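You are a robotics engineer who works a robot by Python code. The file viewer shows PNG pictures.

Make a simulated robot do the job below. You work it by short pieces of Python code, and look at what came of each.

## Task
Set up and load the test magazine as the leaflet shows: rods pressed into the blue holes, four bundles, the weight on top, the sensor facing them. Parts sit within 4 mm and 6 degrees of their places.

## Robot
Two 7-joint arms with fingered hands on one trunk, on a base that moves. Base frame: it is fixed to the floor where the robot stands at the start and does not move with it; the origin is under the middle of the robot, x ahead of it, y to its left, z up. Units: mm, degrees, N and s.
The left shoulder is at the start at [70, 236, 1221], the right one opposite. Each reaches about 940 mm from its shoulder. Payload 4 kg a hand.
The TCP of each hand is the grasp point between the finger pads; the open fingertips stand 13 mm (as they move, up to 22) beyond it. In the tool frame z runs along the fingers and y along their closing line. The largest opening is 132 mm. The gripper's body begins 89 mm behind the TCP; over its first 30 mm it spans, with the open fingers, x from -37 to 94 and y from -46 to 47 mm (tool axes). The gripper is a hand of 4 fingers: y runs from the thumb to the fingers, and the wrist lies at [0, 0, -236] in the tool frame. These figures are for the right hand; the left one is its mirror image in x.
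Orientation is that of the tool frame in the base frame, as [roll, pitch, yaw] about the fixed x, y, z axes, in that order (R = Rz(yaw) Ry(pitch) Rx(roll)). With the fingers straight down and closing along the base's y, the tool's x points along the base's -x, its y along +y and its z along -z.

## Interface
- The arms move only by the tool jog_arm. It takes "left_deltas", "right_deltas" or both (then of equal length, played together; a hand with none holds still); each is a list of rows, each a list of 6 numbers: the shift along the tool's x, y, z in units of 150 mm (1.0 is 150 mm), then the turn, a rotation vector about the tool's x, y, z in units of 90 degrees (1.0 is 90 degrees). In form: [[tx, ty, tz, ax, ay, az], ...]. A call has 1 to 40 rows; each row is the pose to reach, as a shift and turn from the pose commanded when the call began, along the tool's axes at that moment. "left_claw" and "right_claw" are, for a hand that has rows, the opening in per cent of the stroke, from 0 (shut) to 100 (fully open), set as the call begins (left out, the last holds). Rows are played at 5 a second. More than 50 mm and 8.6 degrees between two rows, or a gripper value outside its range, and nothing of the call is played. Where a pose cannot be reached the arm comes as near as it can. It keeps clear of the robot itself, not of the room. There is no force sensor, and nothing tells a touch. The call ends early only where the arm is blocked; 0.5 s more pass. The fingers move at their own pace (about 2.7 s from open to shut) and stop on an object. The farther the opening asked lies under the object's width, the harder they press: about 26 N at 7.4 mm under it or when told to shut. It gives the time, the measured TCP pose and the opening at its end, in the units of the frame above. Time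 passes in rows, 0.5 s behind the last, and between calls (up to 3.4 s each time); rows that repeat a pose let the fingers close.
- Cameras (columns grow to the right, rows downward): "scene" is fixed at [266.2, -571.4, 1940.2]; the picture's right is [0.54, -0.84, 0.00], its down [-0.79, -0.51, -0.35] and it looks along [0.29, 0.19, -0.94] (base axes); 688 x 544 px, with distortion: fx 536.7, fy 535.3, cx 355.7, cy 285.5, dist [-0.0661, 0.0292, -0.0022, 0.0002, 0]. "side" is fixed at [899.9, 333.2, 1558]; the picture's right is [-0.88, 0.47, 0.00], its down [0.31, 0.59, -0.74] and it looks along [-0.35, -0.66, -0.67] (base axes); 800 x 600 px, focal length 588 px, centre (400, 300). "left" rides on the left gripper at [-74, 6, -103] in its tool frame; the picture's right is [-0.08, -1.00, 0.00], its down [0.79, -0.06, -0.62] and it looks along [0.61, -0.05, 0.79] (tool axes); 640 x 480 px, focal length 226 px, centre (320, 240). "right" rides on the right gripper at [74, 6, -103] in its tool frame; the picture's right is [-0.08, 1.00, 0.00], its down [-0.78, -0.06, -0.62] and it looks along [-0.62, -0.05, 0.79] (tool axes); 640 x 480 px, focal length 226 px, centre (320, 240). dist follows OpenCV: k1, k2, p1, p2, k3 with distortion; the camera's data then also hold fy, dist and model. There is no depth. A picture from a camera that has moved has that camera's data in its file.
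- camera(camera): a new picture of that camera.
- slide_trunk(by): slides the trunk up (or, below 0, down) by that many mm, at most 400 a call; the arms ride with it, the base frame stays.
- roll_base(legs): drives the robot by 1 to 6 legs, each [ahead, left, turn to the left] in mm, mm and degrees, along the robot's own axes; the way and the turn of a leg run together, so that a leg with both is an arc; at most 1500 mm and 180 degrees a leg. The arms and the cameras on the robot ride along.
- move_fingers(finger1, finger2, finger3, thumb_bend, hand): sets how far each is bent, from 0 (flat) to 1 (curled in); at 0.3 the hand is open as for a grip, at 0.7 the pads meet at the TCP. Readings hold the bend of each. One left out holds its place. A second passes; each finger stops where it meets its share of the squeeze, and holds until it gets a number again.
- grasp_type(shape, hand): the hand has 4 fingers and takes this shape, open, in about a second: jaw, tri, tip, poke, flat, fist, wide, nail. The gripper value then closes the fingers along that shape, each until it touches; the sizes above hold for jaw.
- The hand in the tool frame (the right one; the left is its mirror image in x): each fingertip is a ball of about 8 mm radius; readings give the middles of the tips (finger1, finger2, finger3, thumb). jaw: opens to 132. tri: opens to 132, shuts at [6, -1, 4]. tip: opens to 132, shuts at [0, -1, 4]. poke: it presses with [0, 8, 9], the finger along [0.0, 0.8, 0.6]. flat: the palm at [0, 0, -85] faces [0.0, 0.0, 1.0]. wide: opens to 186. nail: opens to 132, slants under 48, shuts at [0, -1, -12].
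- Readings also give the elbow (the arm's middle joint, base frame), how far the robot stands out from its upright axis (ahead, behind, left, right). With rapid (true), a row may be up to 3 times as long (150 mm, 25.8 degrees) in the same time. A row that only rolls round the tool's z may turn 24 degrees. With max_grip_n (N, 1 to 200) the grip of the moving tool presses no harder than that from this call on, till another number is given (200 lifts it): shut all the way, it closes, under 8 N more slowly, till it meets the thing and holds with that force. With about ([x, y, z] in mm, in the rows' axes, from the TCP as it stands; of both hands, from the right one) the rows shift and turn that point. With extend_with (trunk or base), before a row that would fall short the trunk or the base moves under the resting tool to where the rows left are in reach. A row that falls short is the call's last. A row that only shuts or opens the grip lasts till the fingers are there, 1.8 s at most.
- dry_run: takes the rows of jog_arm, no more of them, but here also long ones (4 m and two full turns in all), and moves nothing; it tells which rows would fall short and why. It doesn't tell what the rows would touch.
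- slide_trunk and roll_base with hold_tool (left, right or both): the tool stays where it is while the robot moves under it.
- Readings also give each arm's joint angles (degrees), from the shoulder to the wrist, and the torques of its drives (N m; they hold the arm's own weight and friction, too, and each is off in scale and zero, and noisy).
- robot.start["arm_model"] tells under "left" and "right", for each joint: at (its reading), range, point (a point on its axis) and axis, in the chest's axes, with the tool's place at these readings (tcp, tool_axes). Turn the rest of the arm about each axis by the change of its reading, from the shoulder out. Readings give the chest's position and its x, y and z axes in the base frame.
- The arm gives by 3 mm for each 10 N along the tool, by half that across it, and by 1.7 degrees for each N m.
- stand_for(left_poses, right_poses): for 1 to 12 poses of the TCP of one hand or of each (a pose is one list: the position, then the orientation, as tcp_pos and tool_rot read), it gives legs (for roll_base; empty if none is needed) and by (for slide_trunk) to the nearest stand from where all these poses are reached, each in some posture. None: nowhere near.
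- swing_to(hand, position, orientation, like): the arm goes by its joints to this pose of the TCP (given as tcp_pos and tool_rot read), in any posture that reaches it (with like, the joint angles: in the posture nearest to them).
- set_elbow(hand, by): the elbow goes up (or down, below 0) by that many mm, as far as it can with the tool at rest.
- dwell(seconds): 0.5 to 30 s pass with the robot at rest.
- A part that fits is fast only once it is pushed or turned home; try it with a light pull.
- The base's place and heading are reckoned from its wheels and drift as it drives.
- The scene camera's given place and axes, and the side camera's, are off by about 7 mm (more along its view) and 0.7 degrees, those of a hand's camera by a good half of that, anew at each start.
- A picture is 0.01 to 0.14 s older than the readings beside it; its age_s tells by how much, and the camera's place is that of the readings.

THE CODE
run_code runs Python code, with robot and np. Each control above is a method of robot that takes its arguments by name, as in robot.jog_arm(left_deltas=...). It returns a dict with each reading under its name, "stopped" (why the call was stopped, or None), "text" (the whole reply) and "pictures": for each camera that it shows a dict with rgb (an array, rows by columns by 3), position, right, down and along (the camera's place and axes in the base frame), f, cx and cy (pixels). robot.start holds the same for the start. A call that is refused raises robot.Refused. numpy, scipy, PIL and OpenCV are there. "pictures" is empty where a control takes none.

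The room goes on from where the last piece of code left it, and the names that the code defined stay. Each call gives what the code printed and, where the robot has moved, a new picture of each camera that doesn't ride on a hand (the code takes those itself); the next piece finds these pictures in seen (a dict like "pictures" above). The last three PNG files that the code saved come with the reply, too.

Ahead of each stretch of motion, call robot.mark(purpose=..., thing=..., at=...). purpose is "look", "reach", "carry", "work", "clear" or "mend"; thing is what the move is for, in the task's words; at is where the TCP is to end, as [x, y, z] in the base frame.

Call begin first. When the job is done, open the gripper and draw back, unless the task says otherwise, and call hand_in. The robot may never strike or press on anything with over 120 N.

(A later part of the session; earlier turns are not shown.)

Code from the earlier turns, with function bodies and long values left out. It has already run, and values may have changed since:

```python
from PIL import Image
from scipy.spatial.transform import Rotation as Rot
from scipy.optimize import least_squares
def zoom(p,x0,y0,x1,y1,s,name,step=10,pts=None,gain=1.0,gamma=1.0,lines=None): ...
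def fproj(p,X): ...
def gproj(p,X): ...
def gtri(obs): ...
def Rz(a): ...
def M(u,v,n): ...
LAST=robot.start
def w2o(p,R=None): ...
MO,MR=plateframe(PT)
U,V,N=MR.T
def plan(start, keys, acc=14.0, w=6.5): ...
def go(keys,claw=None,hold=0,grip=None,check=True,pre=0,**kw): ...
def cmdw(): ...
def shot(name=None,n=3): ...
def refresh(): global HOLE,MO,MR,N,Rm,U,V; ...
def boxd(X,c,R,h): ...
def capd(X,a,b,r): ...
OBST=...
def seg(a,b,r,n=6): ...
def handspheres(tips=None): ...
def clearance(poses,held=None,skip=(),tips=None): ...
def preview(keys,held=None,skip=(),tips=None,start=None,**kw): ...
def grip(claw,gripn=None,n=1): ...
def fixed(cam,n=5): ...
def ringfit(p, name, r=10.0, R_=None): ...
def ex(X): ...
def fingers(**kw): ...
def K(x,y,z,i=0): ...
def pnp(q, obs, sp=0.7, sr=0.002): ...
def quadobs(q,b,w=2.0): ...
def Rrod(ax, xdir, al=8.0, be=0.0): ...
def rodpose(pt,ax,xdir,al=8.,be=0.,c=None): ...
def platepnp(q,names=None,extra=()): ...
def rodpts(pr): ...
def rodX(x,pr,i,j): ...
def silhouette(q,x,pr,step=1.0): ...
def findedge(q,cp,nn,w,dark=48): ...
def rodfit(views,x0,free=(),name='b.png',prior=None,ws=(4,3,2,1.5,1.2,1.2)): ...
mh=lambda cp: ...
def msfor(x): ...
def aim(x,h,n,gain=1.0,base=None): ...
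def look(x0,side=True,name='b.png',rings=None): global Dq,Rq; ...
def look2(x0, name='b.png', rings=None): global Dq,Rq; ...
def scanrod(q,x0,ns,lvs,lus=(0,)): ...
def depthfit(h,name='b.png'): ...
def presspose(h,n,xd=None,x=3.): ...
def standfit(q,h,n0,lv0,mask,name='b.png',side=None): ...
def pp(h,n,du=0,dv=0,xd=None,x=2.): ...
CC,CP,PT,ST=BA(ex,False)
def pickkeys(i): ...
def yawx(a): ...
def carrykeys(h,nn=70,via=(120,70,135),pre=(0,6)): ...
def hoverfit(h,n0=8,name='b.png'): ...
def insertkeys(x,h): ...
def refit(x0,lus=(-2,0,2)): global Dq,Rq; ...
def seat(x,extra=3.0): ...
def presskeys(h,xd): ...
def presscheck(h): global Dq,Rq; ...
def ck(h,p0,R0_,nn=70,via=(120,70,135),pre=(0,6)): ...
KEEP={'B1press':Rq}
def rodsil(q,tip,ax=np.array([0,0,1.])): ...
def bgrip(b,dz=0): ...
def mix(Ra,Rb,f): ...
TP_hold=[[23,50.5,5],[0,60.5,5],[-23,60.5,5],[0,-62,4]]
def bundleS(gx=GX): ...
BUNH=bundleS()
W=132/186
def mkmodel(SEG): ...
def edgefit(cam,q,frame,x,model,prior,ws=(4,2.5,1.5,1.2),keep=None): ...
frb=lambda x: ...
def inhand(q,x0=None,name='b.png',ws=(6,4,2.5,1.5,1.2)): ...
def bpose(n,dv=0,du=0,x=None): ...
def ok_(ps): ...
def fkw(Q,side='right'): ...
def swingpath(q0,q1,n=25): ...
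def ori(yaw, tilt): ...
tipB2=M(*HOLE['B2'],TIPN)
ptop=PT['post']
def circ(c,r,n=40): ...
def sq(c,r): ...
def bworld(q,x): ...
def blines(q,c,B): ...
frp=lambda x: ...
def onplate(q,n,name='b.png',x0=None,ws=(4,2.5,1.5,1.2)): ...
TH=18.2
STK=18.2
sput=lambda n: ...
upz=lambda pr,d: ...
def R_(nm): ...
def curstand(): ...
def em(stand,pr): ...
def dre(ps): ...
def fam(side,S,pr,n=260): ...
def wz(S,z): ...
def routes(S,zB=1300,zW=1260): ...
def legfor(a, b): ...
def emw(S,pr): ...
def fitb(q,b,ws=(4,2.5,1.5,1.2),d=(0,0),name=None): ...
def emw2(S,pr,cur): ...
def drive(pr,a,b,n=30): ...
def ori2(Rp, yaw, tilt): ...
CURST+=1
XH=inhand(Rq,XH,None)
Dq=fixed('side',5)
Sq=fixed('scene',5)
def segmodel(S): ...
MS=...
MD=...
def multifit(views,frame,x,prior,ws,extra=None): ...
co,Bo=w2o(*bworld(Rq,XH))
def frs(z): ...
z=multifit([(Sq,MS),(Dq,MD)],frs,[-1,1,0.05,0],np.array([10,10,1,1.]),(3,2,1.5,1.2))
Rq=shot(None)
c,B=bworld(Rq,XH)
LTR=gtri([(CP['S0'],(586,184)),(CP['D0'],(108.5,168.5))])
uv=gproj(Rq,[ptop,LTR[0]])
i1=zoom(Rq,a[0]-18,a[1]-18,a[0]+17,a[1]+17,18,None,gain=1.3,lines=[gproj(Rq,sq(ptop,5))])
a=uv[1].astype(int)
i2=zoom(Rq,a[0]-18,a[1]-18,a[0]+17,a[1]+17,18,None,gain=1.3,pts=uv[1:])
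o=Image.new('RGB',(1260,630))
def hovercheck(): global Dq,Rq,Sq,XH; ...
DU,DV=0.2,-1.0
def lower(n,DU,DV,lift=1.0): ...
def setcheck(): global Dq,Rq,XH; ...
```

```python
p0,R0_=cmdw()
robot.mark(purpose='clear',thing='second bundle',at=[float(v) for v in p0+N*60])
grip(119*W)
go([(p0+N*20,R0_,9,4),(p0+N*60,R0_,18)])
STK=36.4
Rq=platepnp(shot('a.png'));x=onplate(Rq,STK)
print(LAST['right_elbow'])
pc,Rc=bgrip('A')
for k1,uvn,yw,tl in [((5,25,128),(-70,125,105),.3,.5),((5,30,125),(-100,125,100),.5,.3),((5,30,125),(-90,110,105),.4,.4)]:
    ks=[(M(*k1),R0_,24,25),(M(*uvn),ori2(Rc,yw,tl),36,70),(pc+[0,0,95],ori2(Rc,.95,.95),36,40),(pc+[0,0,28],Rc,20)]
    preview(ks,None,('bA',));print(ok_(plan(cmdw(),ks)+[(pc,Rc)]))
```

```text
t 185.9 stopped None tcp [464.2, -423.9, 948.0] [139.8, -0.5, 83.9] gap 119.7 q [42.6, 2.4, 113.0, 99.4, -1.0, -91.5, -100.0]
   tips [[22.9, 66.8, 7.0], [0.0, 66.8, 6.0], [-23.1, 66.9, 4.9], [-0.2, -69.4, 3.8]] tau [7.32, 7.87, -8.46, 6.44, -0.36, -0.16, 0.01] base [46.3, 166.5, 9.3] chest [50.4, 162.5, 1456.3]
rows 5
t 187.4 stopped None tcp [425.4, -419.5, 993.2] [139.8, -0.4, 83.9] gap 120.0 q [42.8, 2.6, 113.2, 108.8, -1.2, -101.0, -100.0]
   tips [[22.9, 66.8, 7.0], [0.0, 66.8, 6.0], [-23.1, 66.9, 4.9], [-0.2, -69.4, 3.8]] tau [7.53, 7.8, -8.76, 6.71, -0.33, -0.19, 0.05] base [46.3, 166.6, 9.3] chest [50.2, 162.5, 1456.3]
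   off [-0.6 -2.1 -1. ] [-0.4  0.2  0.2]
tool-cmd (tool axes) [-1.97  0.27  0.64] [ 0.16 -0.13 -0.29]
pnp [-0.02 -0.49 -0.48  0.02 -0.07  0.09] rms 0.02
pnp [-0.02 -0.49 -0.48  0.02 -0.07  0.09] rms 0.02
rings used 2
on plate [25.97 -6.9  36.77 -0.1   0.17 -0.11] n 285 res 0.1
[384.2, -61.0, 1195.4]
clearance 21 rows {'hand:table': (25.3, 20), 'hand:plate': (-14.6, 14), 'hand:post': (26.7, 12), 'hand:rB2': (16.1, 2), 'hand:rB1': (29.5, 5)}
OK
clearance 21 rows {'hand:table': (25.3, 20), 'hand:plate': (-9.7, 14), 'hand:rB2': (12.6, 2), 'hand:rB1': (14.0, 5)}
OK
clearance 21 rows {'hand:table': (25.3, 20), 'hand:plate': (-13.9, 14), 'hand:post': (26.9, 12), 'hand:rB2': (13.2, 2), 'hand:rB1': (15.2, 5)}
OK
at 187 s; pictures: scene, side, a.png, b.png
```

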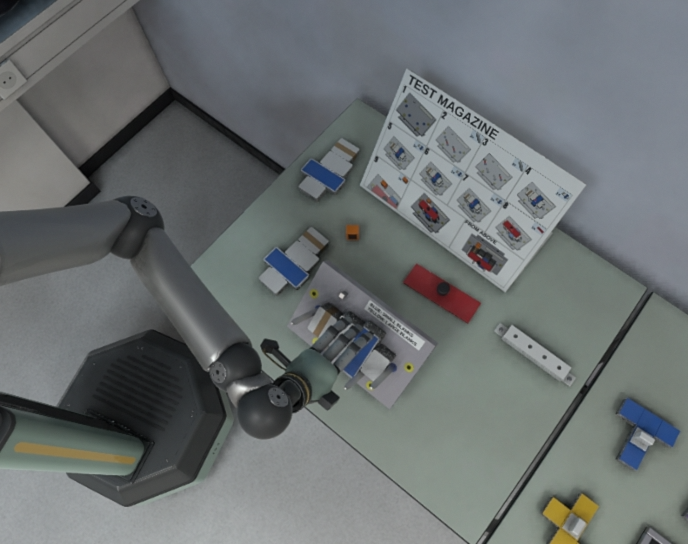

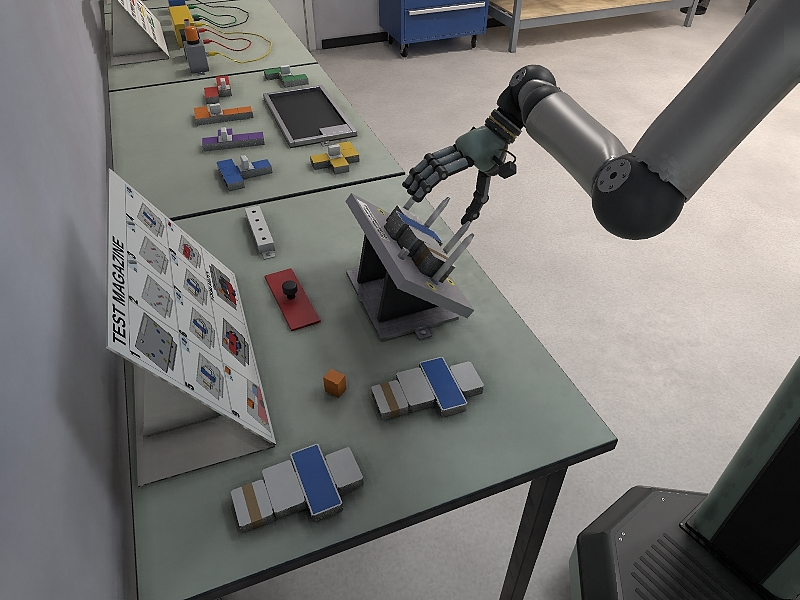

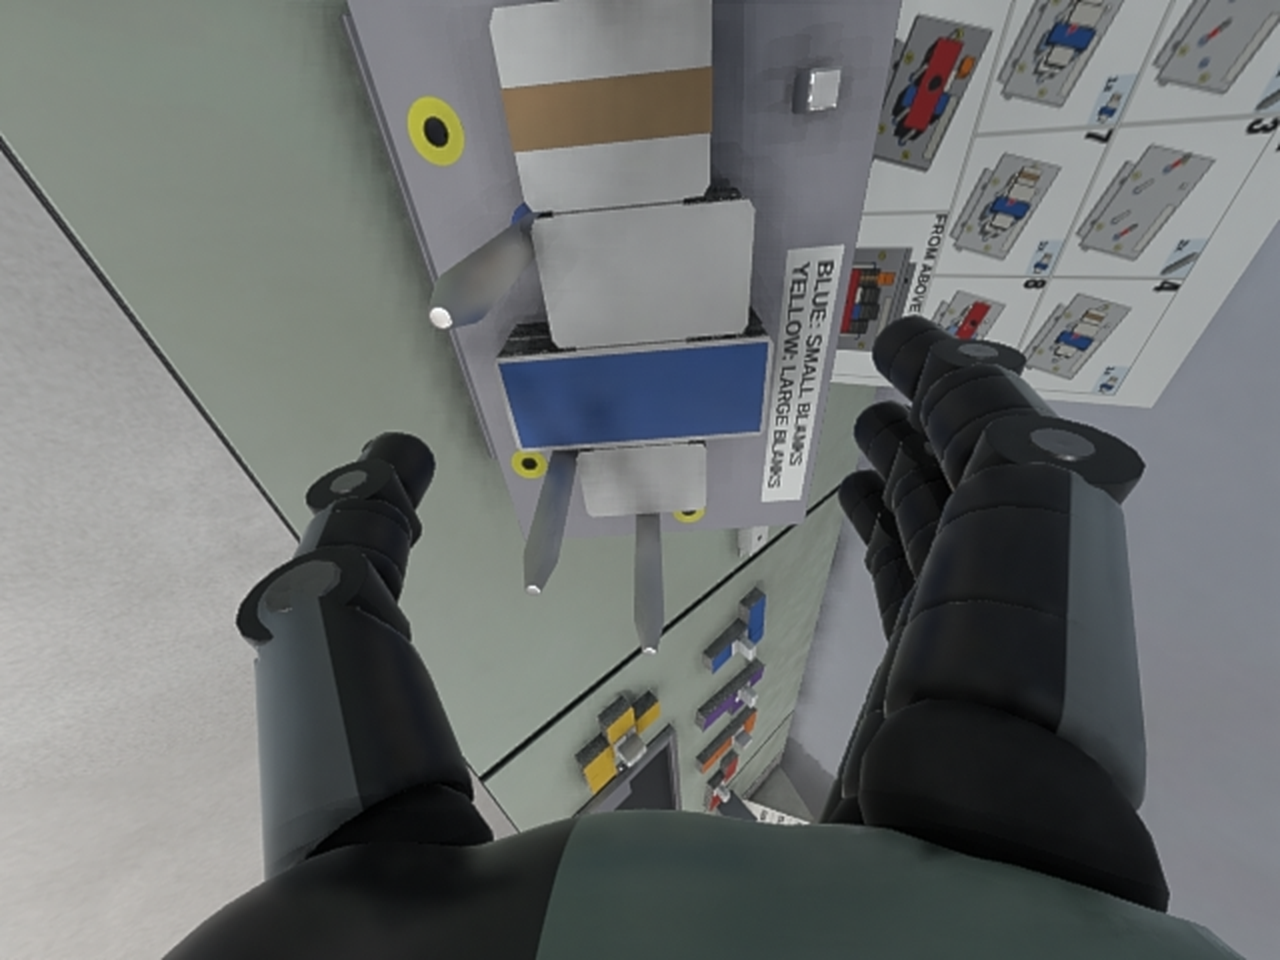

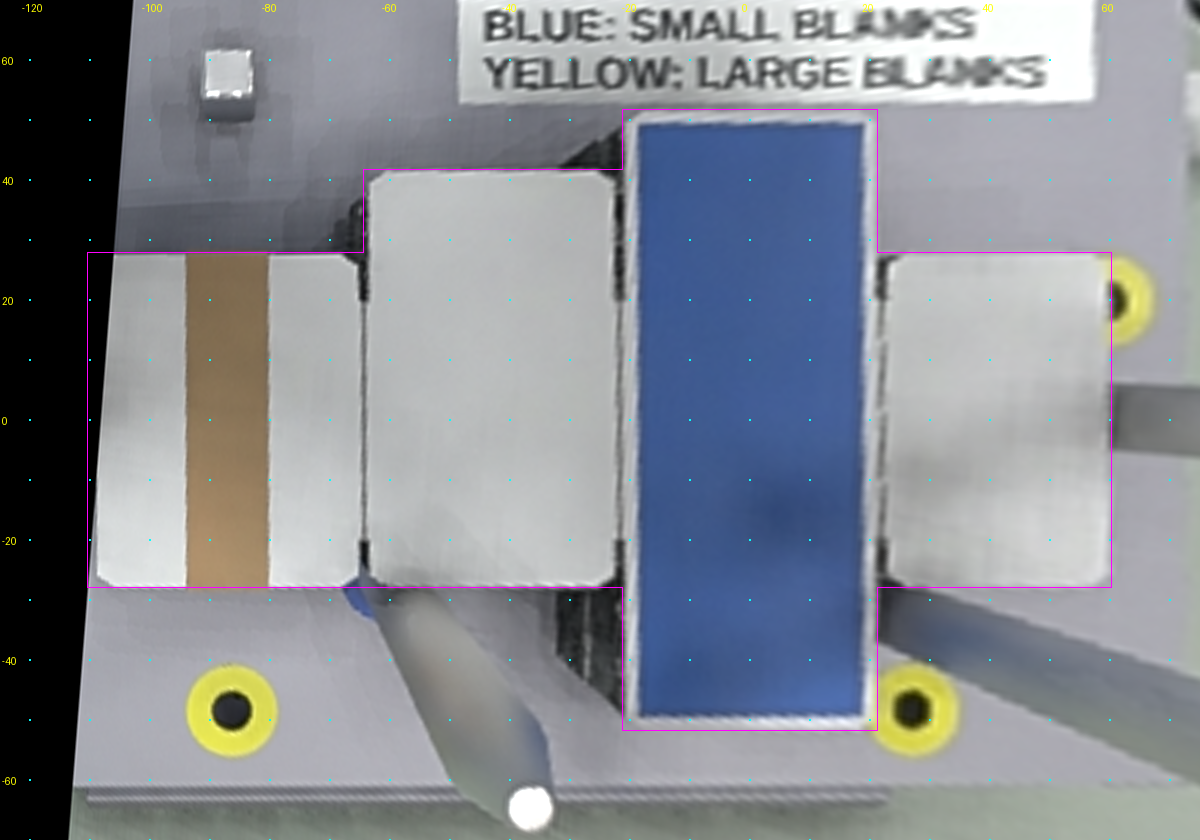

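```python
def minclear(ps,held=None,skip=(),tips=None):
    out={}
    for nm,sp in(('hand',handspheres(tips)),('held',held)):
        if sp is None: continue
        X=np.concatenate([p+sp[:,:3]@R.T for p,R in ps]);rr=np.tile(sp[:,3],len(ps))
        for k,f in OBST.items():
            if k not in skip: out[nm+':'+k]=round(float((f(X)-rr).min()),1)
    return sorted(out.items(),key=lambda a:a[1])[:3]
print(minclear([(pc+[0,0,z],Rc) for z in range(0,200,20)],None,('bA','table')),minclear([(pc+[0,0,z],Rc) for z in range(0,200,20)],BUNH,('bA','table'),TP_hold))
k1=(M(5,28,130),R0_,24,25)
for uvn,yw,tl,dz,tl2,dy in [((-80,125,105),.4,.4,170,.7,15),((-110,125,100),.6,.4,150,.7,20),((-120,135,85),.6,.4,130,.75,22),((-110,110,105),.5,.3,160,.6,20),((-130,120,95),.7,.4,120,.8,25)]:
    ks=[k1,(M(*uvn),ori2(Rc,yw,tl),36,70),(pc+[8,dy,dz],ori2(Rc,.95,tl2),36,60),(pc+[0,0,28],Rc,24)]
    ps=plan(cmdw(),ks);back=[(pc+[0,3,30],Rc,12,15),(pc+[8,dy,dz],ori2(Rc,.95,tl2),28,60),(M(*uvn)+N*15,ori2(Rc,yw,tl),36,70),bpose(130,12,-6)+(30,18),bpose(110,2)+(10,)]
    pb=plan((pc,Rc),back)
    print(uvn,len(ps),minclear(ps,None,('bA','table')),ok_(ps+[(pc,Rc)]));print('   back',len(pb),minclear(pb[:-3],BUNH,('bA','table'),TP_hold),ok_(ps[::2]+[ps[-1],(pc,Rc)]+pb+[bpose(STK)]))
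```

```text
[('hand:plate', 21.3), ('hand:foot', 45.4), ('hand:rB1', 66.6)] [('hand:plate', 25.9), ('held:sensor', 34.1), ('held:plate', 47.7)]
(-80, 125, 105) 23 [('hand:rB2', 17.5), ('hand:rB1', 24.5), ('hand:plate', 24.6)] OK
   back 23 [('held:rB1', 26.1), ('hand:rB2', 27.4), ('hand:plate', 31.1)] OK
(-110, 125, 100) 22 [('hand:rB2', 14.1), ('hand:rB1', 14.8), ('hand:plate', 24.7)] OK
   back 23 [('hand:rB2', 23.5), ('hand:rB1', 24.2), ('held:rB1', 24.4)] OK
(-120, 135, 85) 21 [('hand:rB1', 10.2), ('hand:rB2', 14.1), ('hand:plate', 15.3)] OK
   back 22 [('hand:rB1', 18.5), ('hand:rB2', 21.9), ('held:rB1', 23.6)] OK
(-110, 110, 105) 22 [('hand:rB1', 9.7), ('hand:rB2', 14.5), ('hand:plate', 25.0)] OK
   back 23 [('hand:rB1', 21.3), ('hand:rB2', 24.1), ('held:rB1', 24.7)] OK
(-130, 120, 95) 22 [('hand:rB1', 6.5), ('hand:rB2', 11.5), ('hand:plate', 13.3)] OK
   back 23 [('hand:rB1', 17.3), ('hand:rB2', 21.8), ('held:rB1', 23.7)] OK
at 187 s; pictures: scene, side
```

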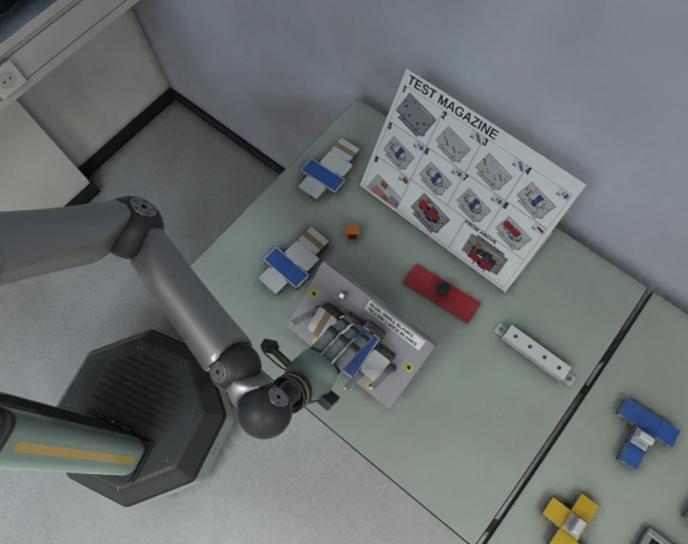

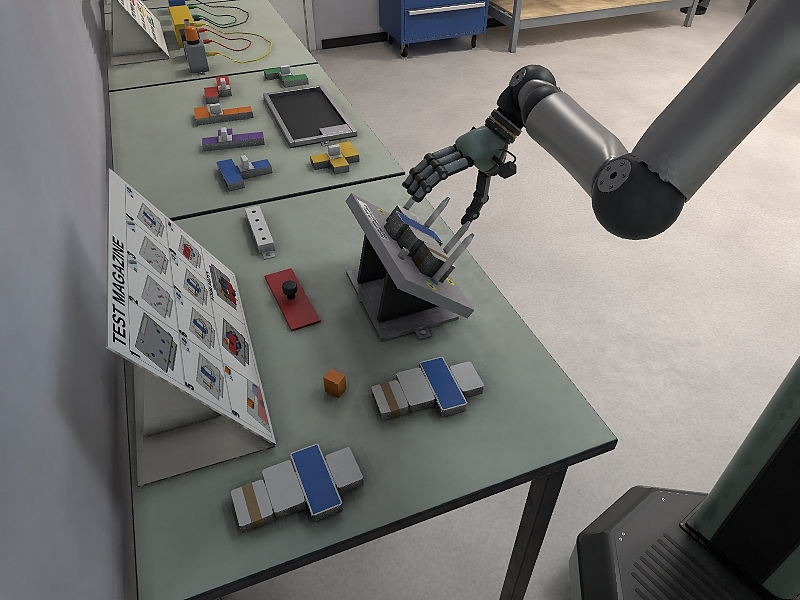

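```python
uvn,yw,tl,dz,tl2,dy=(-80,125,107),.4,.4,168,.7,16
robot.mark(purpose='reach',thing='third bundle',at=[float(v) for v in pc])
go([k1,(M(*uvn),ori2(Rc,yw,tl),36,70),(pc+[8,dy,dz],ori2(Rc,.95,tl2),36,60),(pc+[0,0,28],Rc,24)])
print(LAST['right_elbow'])
Rq=shot('a.png');KEEP['Ahover']=Rq
nb=fitb(Rq,'A',ws=(8,5,3,2,1.5,1.2),name='b.png')
```

```text
rows 22
t 192.1 stopped None tcp [569.9, -183.8, 862.8] [179.9, 0.0, -9.4] gap 120.0 q [6.6, 3.8, 21.8, 85.0, 20.5, -92.5, 66.2]
   tips [[22.9, 66.8, 7.0], [0.0, 66.8, 6.0], [-23.1, 66.9, 4.9], [-0.2, -69.4, 3.8]] tau [8.13, 6.55, -1.26, 9.11, 0.11, 0.07, 0.05] base [46.3, 166.5, 9.3] chest [51.3, 164.2, 1456.0]
   off [ 0.4 -1.6 -2. ] [-0.1  0.  -0.3]
[227.7, -78.0, 1116.7]
tool-cmd (tool axes) [0.94 1.33 2.16] [-0.1  -0.05  0.24]
A shift [-0.59  0.06  0.27] turn [ 0.04 -0.06 -0.07] n 287 res 0.1
at 192 s; pictures: scene, side, a.png, b.png
```

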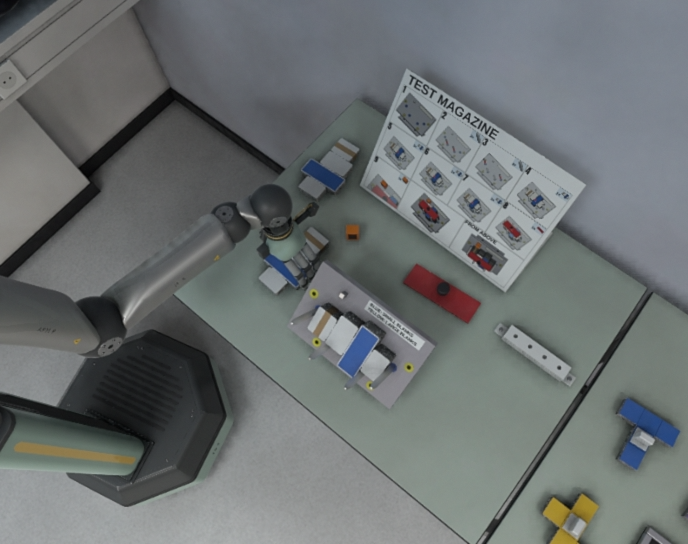

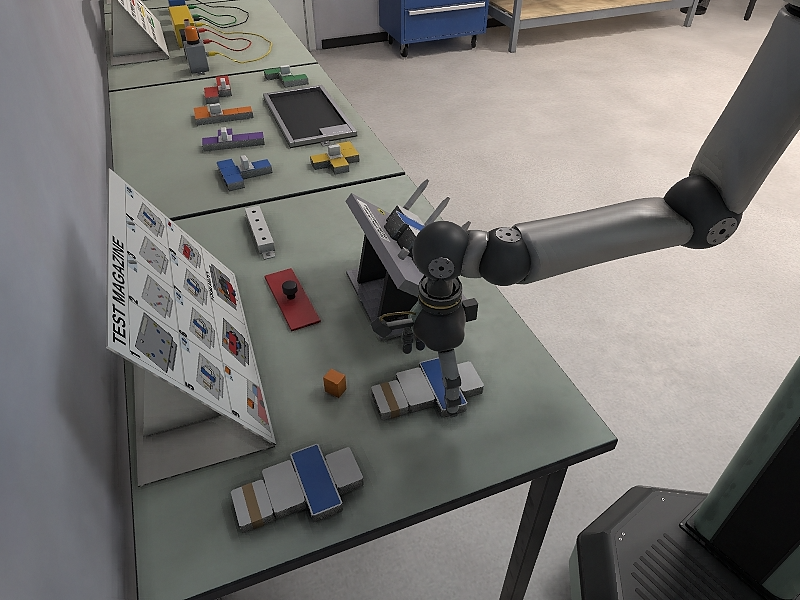

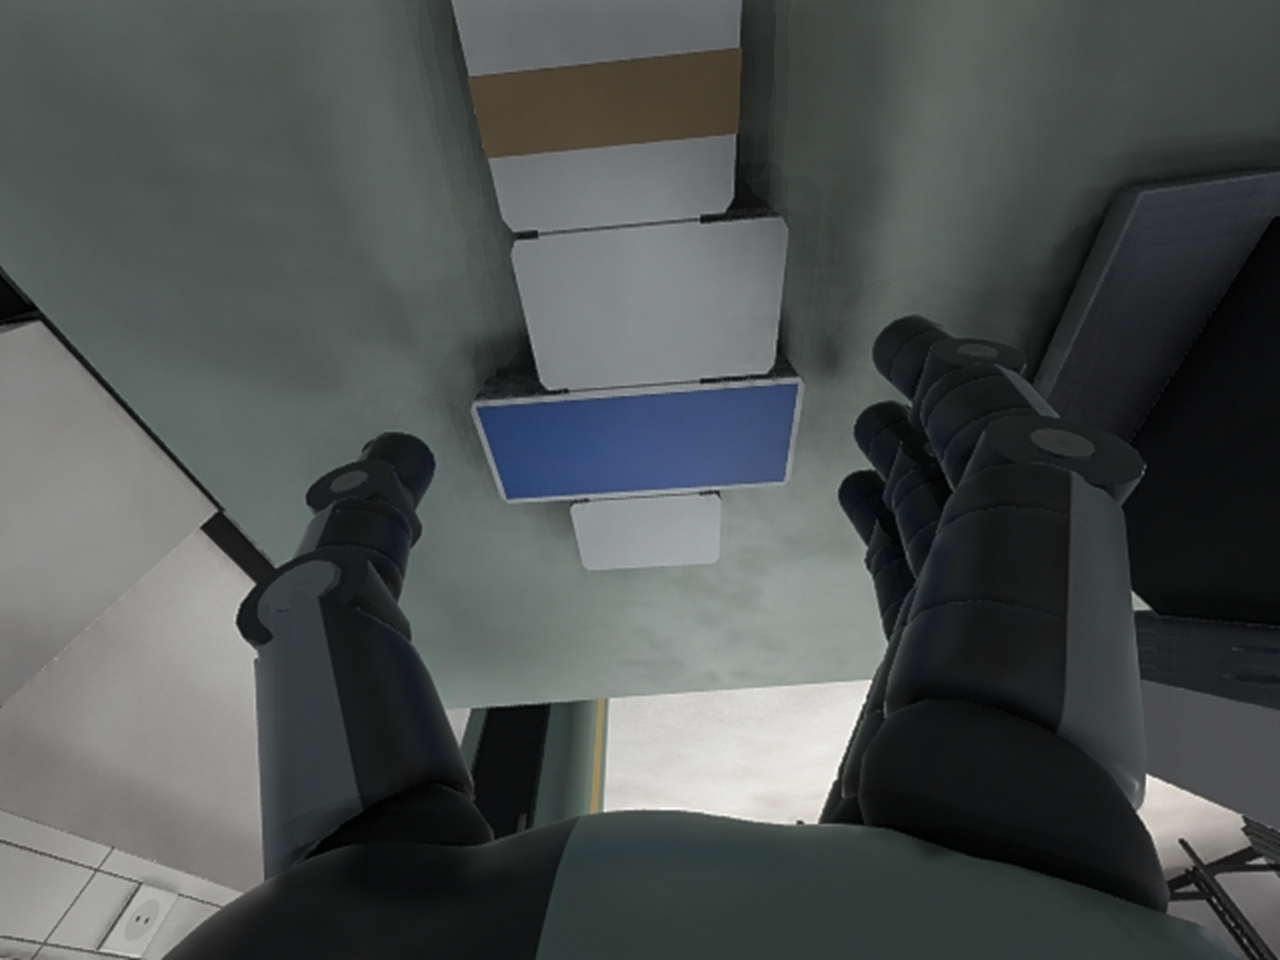

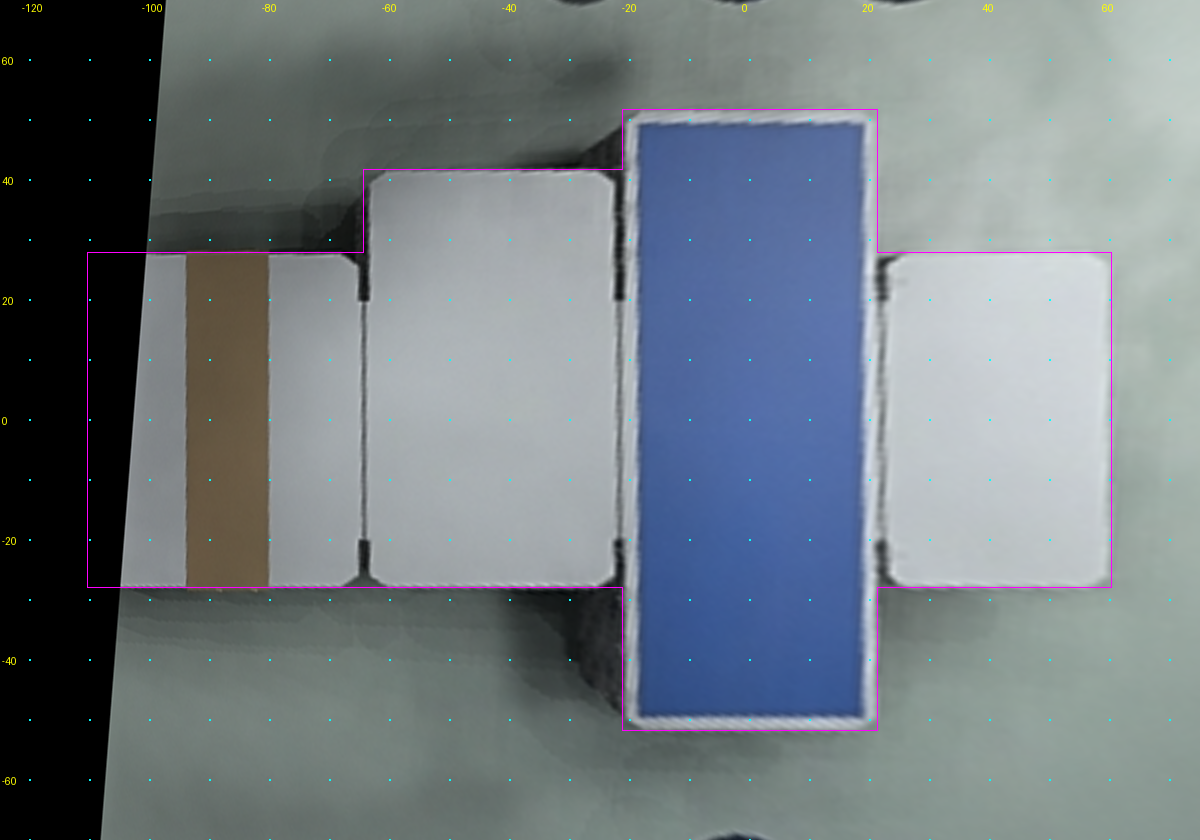

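```python
pc=pc+[0,0,2.0]
go([(pc,Rc,9)])
go([(pc,Rc,3)],claw=60*W,grip=18,hold=5)
del OBST['bA']
robot.mark(purpose='carry',thing='third bundle into the magazine',at=[float(v) for v in bpose(STK)[0]])
go([(pc+[0,0,8],Rc,3.5,2),(pc+[0,2,24],Rc,9)])
Rq=shot('a.png');XH=inhand(Rq,[-11.5,-1.5,-2.5,0,0,0],None)
back=[(pc+[8,dy,dz],ori2(Rc,.95,tl2),28,60),(M(*uvn)+N*15,ori2(Rc,yw,tl),36,70),bpose(130,12,-6)+(30,18),bpose(111,1.5)+(10,)]
pb=plan(cmdw(),back);print(minclear(pb[:-3],BUNH,('table',)),ok_(pb+[bpose(STK)]))
```

```text
rows 4
t 193.2 stopped None tcp [570.9, -185.3, 837.9] [179.9, 0.0, -9.3] gap 120.0 q [7.4, 2.7, 23.4, 80.7, 19.9, -88.3, 65.4]
   tips [[22.9, 66.8, 7.0], [0.0, 66.8, 6.0], [-23.1, 66.9, 4.9], [-0.2, -69.4, 3.8]] tau [8.13, 5.92, -1.08, 9.44, 0.0, 0.13, -0.03] base [46.3, 166.5, 9.3] chest [51.4, 164.2, 1456.0]
   off [ 1.4 -3.1 -0.9] [-0.1  0.  -0.2]
rows 6
t 195.0 stopped None tcp [569.7, -183.7, 837.8] [179.8, -0.1, -9.3] gap 89.1 q [7.3, 2.7, 23.2, 80.7, 20.0, -88.2, 65.5]
   tips [[22.8, 45.0, 5.2], [-0.1, 53.6, 4.4], [-23.0, 55.3, 5.6], [0.6, -61.2, 2.9]] tau [8.38, 5.54, -0.64, 9.14, 0.02, -0.04, 0.0] base [46.3, 166.6, 9.3] chest [51.4, 164.1, 1456.0]
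   off [ 0.2 -1.5 -1. ] [-0.2 -0.1 -0.2]
rows 5
t 196.5 stopped None tcp [569.4, -182.6, 862.4] [179.8, 0.0, -9.3] gap 88.8 q [6.4, 3.7, 21.6, 85.0, 21.0, -92.3, 66.0]
   tips [[22.8, 45.0, 5.2], [-0.1, 53.6, 4.4], [-23.0, 55.3, 5.6], [0.6, -61.2, 2.9]] tau [8.58, 6.19, -0.25, 9.17, 0.06, 0.03, -0.04] base [46.3, 166.5, 9.3] chest [51.5, 164.1, 1456.0]
   off [-0.1 -2.4 -0.4] [-0.2  0.  -0.2]
tool-cmd (tool axes) [0.8  2.87 0.92] [-0.13  0.07  0.31]
in hand [-12.15  -2.55  -1.61   0.73  -0.02  -0.34] n 287 res 0.1
[('held:rB1', 26.5), ('hand:rB2', 29.8), ('held:rB2', 32.7)] OK
at 196 s; pictures: scene, side, a.png
```

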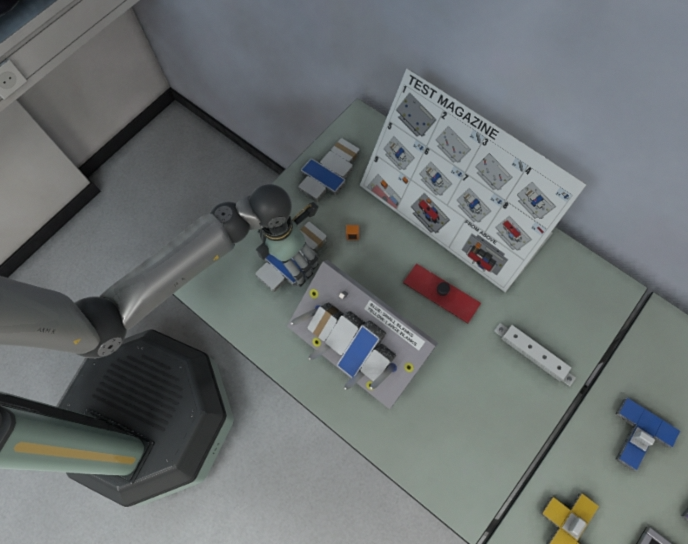

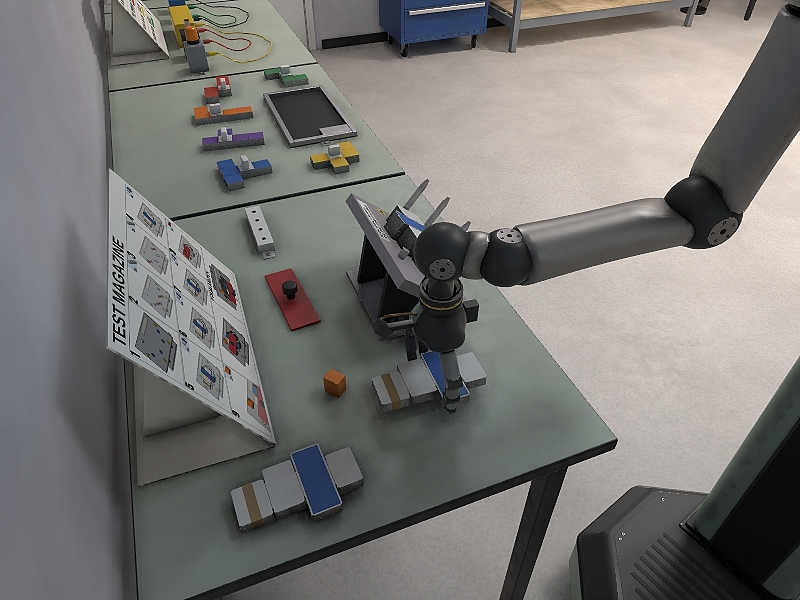

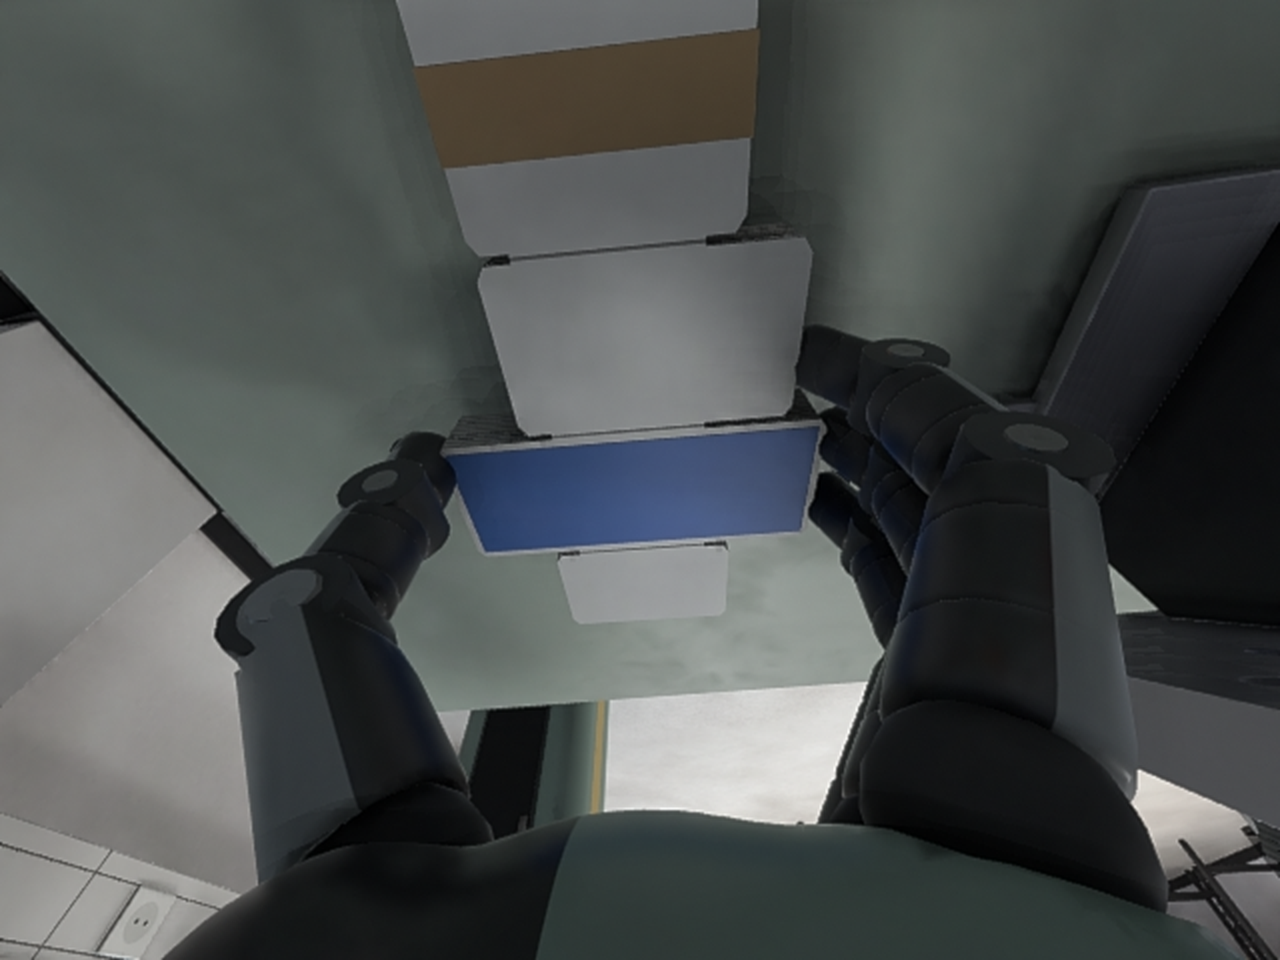

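```python
go(back);print(LAST['right_elbow'])
hb=hovercheck()
```

```text
rows 22
t 201.3 stopped None tcp [406.7, -417.3, 1020.9] [139.3, -0.3, 83.1] gap 88.0 q [41.2, 2.3, 110.8, 113.8, 5.7, -105.9, -103.8]
   tips [[23.4, 44.1, 5.1], [-0.1, 53.6, 4.4], [-23.0, 55.3, 5.6], [0.7, -62.0, 3.0]] tau [6.17, 8.4, -8.35, 7.13, -0.26, -0.12, -0.01] base [46.3, 166.6, 9.3] chest [51.9, 163.8, 1457.0]
   off [ 0.3 -2.5 -0.4] [ 0.1 -0.  -0.3]
[378.4, -60.7, 1188.5]
tool-cmd (tool axes) [-2.9  -0.14  0.07] [ 0.   -0.17  0.11]
in hand [-12.18  -2.63  -1.88   0.63  -0.33  -0.36] n 282 res 0.11
bundle in plate (arm) [ 28.12  -5.26 129.43] [ 0.1  -0.47 -0.1 ]
   res by edge [-0.1, -0.1, 0.3, -0.2, 0.2, 0.05, 0.2, -0.2]
   res by edge [-0.0, -0.1, -0.1, -0.25, 0.2, -0.0]
fixed cams: shift [-1.2   0.76 -1.05 -0.06] -> [ 26.92  -4.49 128.39]
[[238.61 134.32]
 [392.35  43.88]]
at 201 s; pictures: scene, side, a.png, b.png, c.png
```

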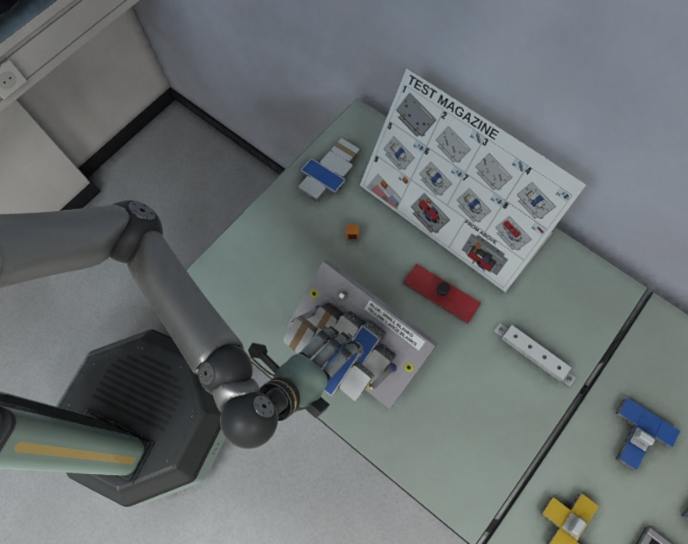

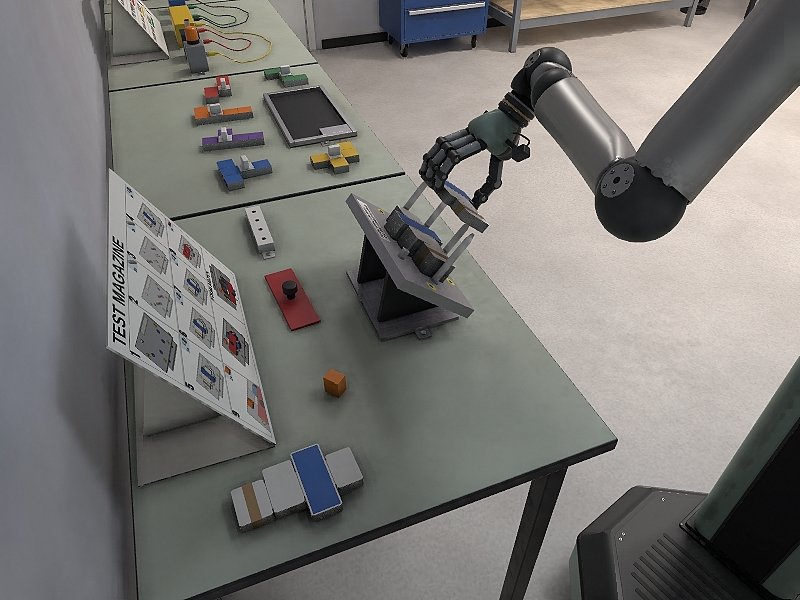

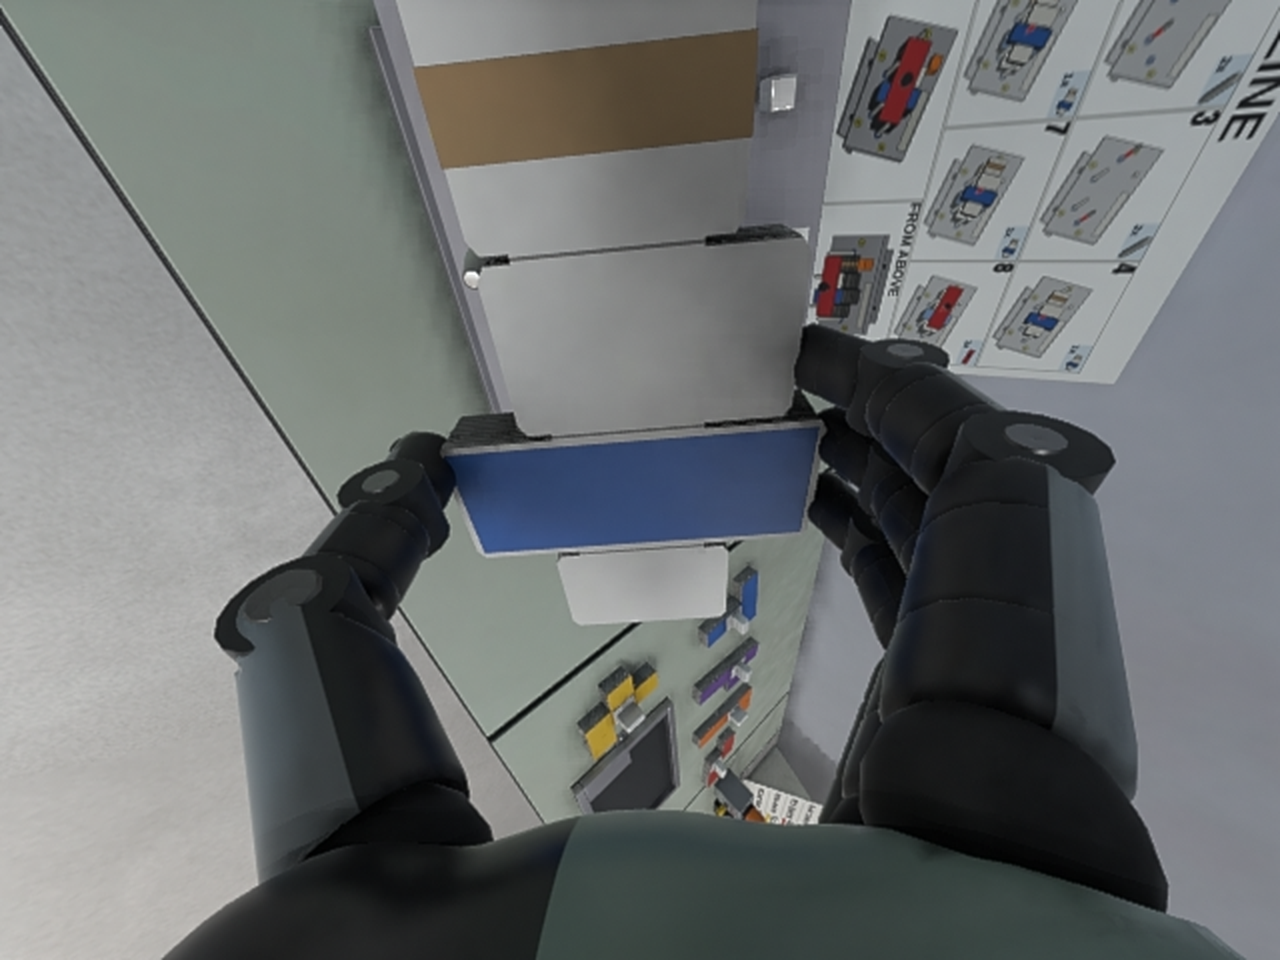

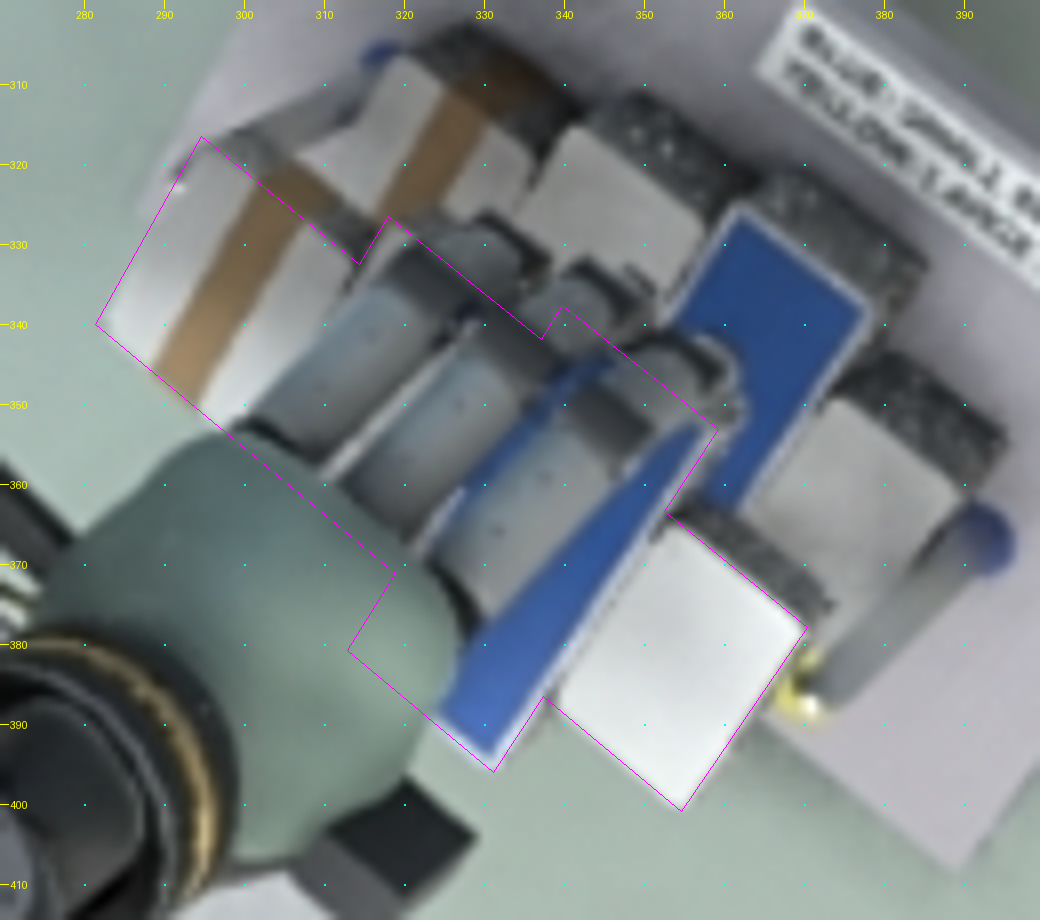

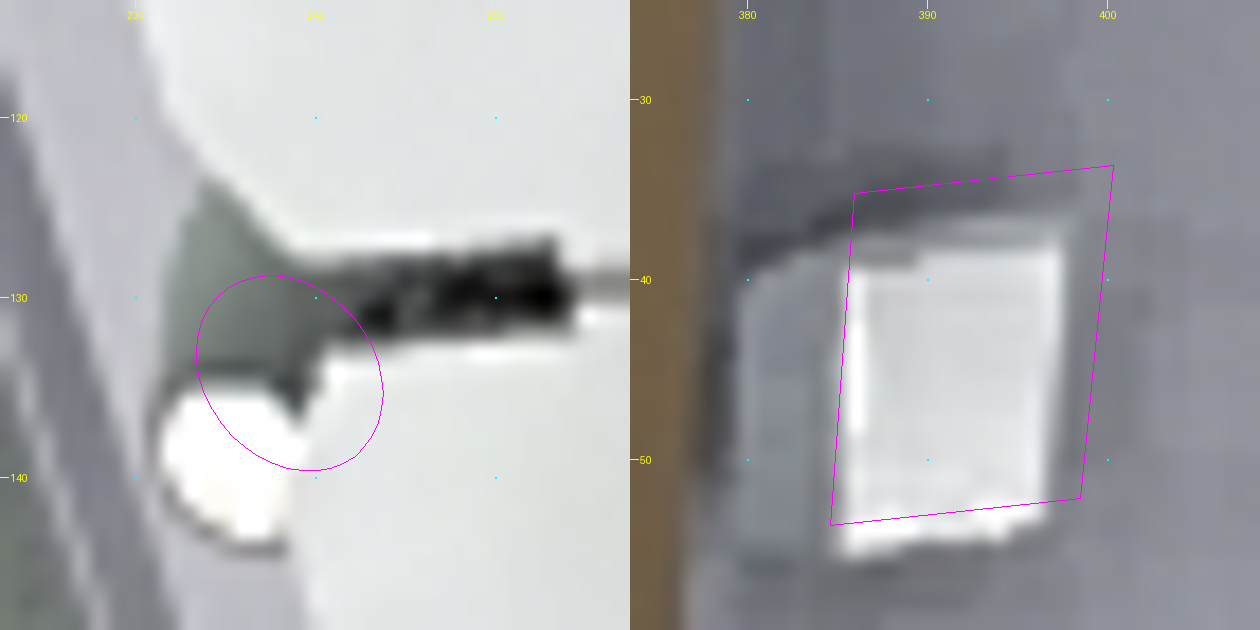

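```python
DU,DV=-1.0,-0.4
go(lower(STK,DU,DV,1.2))
setcheck()
```

```text
rows 10
t 203.5 stopped None tcp [452.9, -419.2, 962.9] [139.4, -0.3, 83.7] gap 87.9 q [42.6, 1.9, 111.9, 102.9, 5.0, -94.3, -104.9]
   tips [[23.4, 44.1, 5.1], [-0.1, 53.6, 4.4], [-23.0, 55.3, 5.6], [0.7, -62.0, 3.0]] tau [8.0, 8.94, -8.69, 7.39, -0.42, -0.21, 0.0] base [46.3, 166.6, 9.3] chest [52.0, 163.7, 1457.0]
   off [ 0.5 -0.4 -1.1] [-0.2  0.   0.1]
tool-cmd (tool axes) [-2.65 -0.01  1.38] [-0.06 -0.01 -0.31]
pnp [ 0.11 -0.95 -0.5   0.06 -0.01  0.03] rms 0.0
pnp [ 0.11 -0.95 -0.5   0.06 -0.01  0.03] rms 0.0
rings used 1
in hand [-12.19  -2.66  -1.87   0.63  -0.28  -0.37] n 282 res 0.11
bundle in plate [25.71 -6.3  54.14] [0.08 0.09 0.3 ]
at 204 s; pictures: scene, side, a.png, c.png
```

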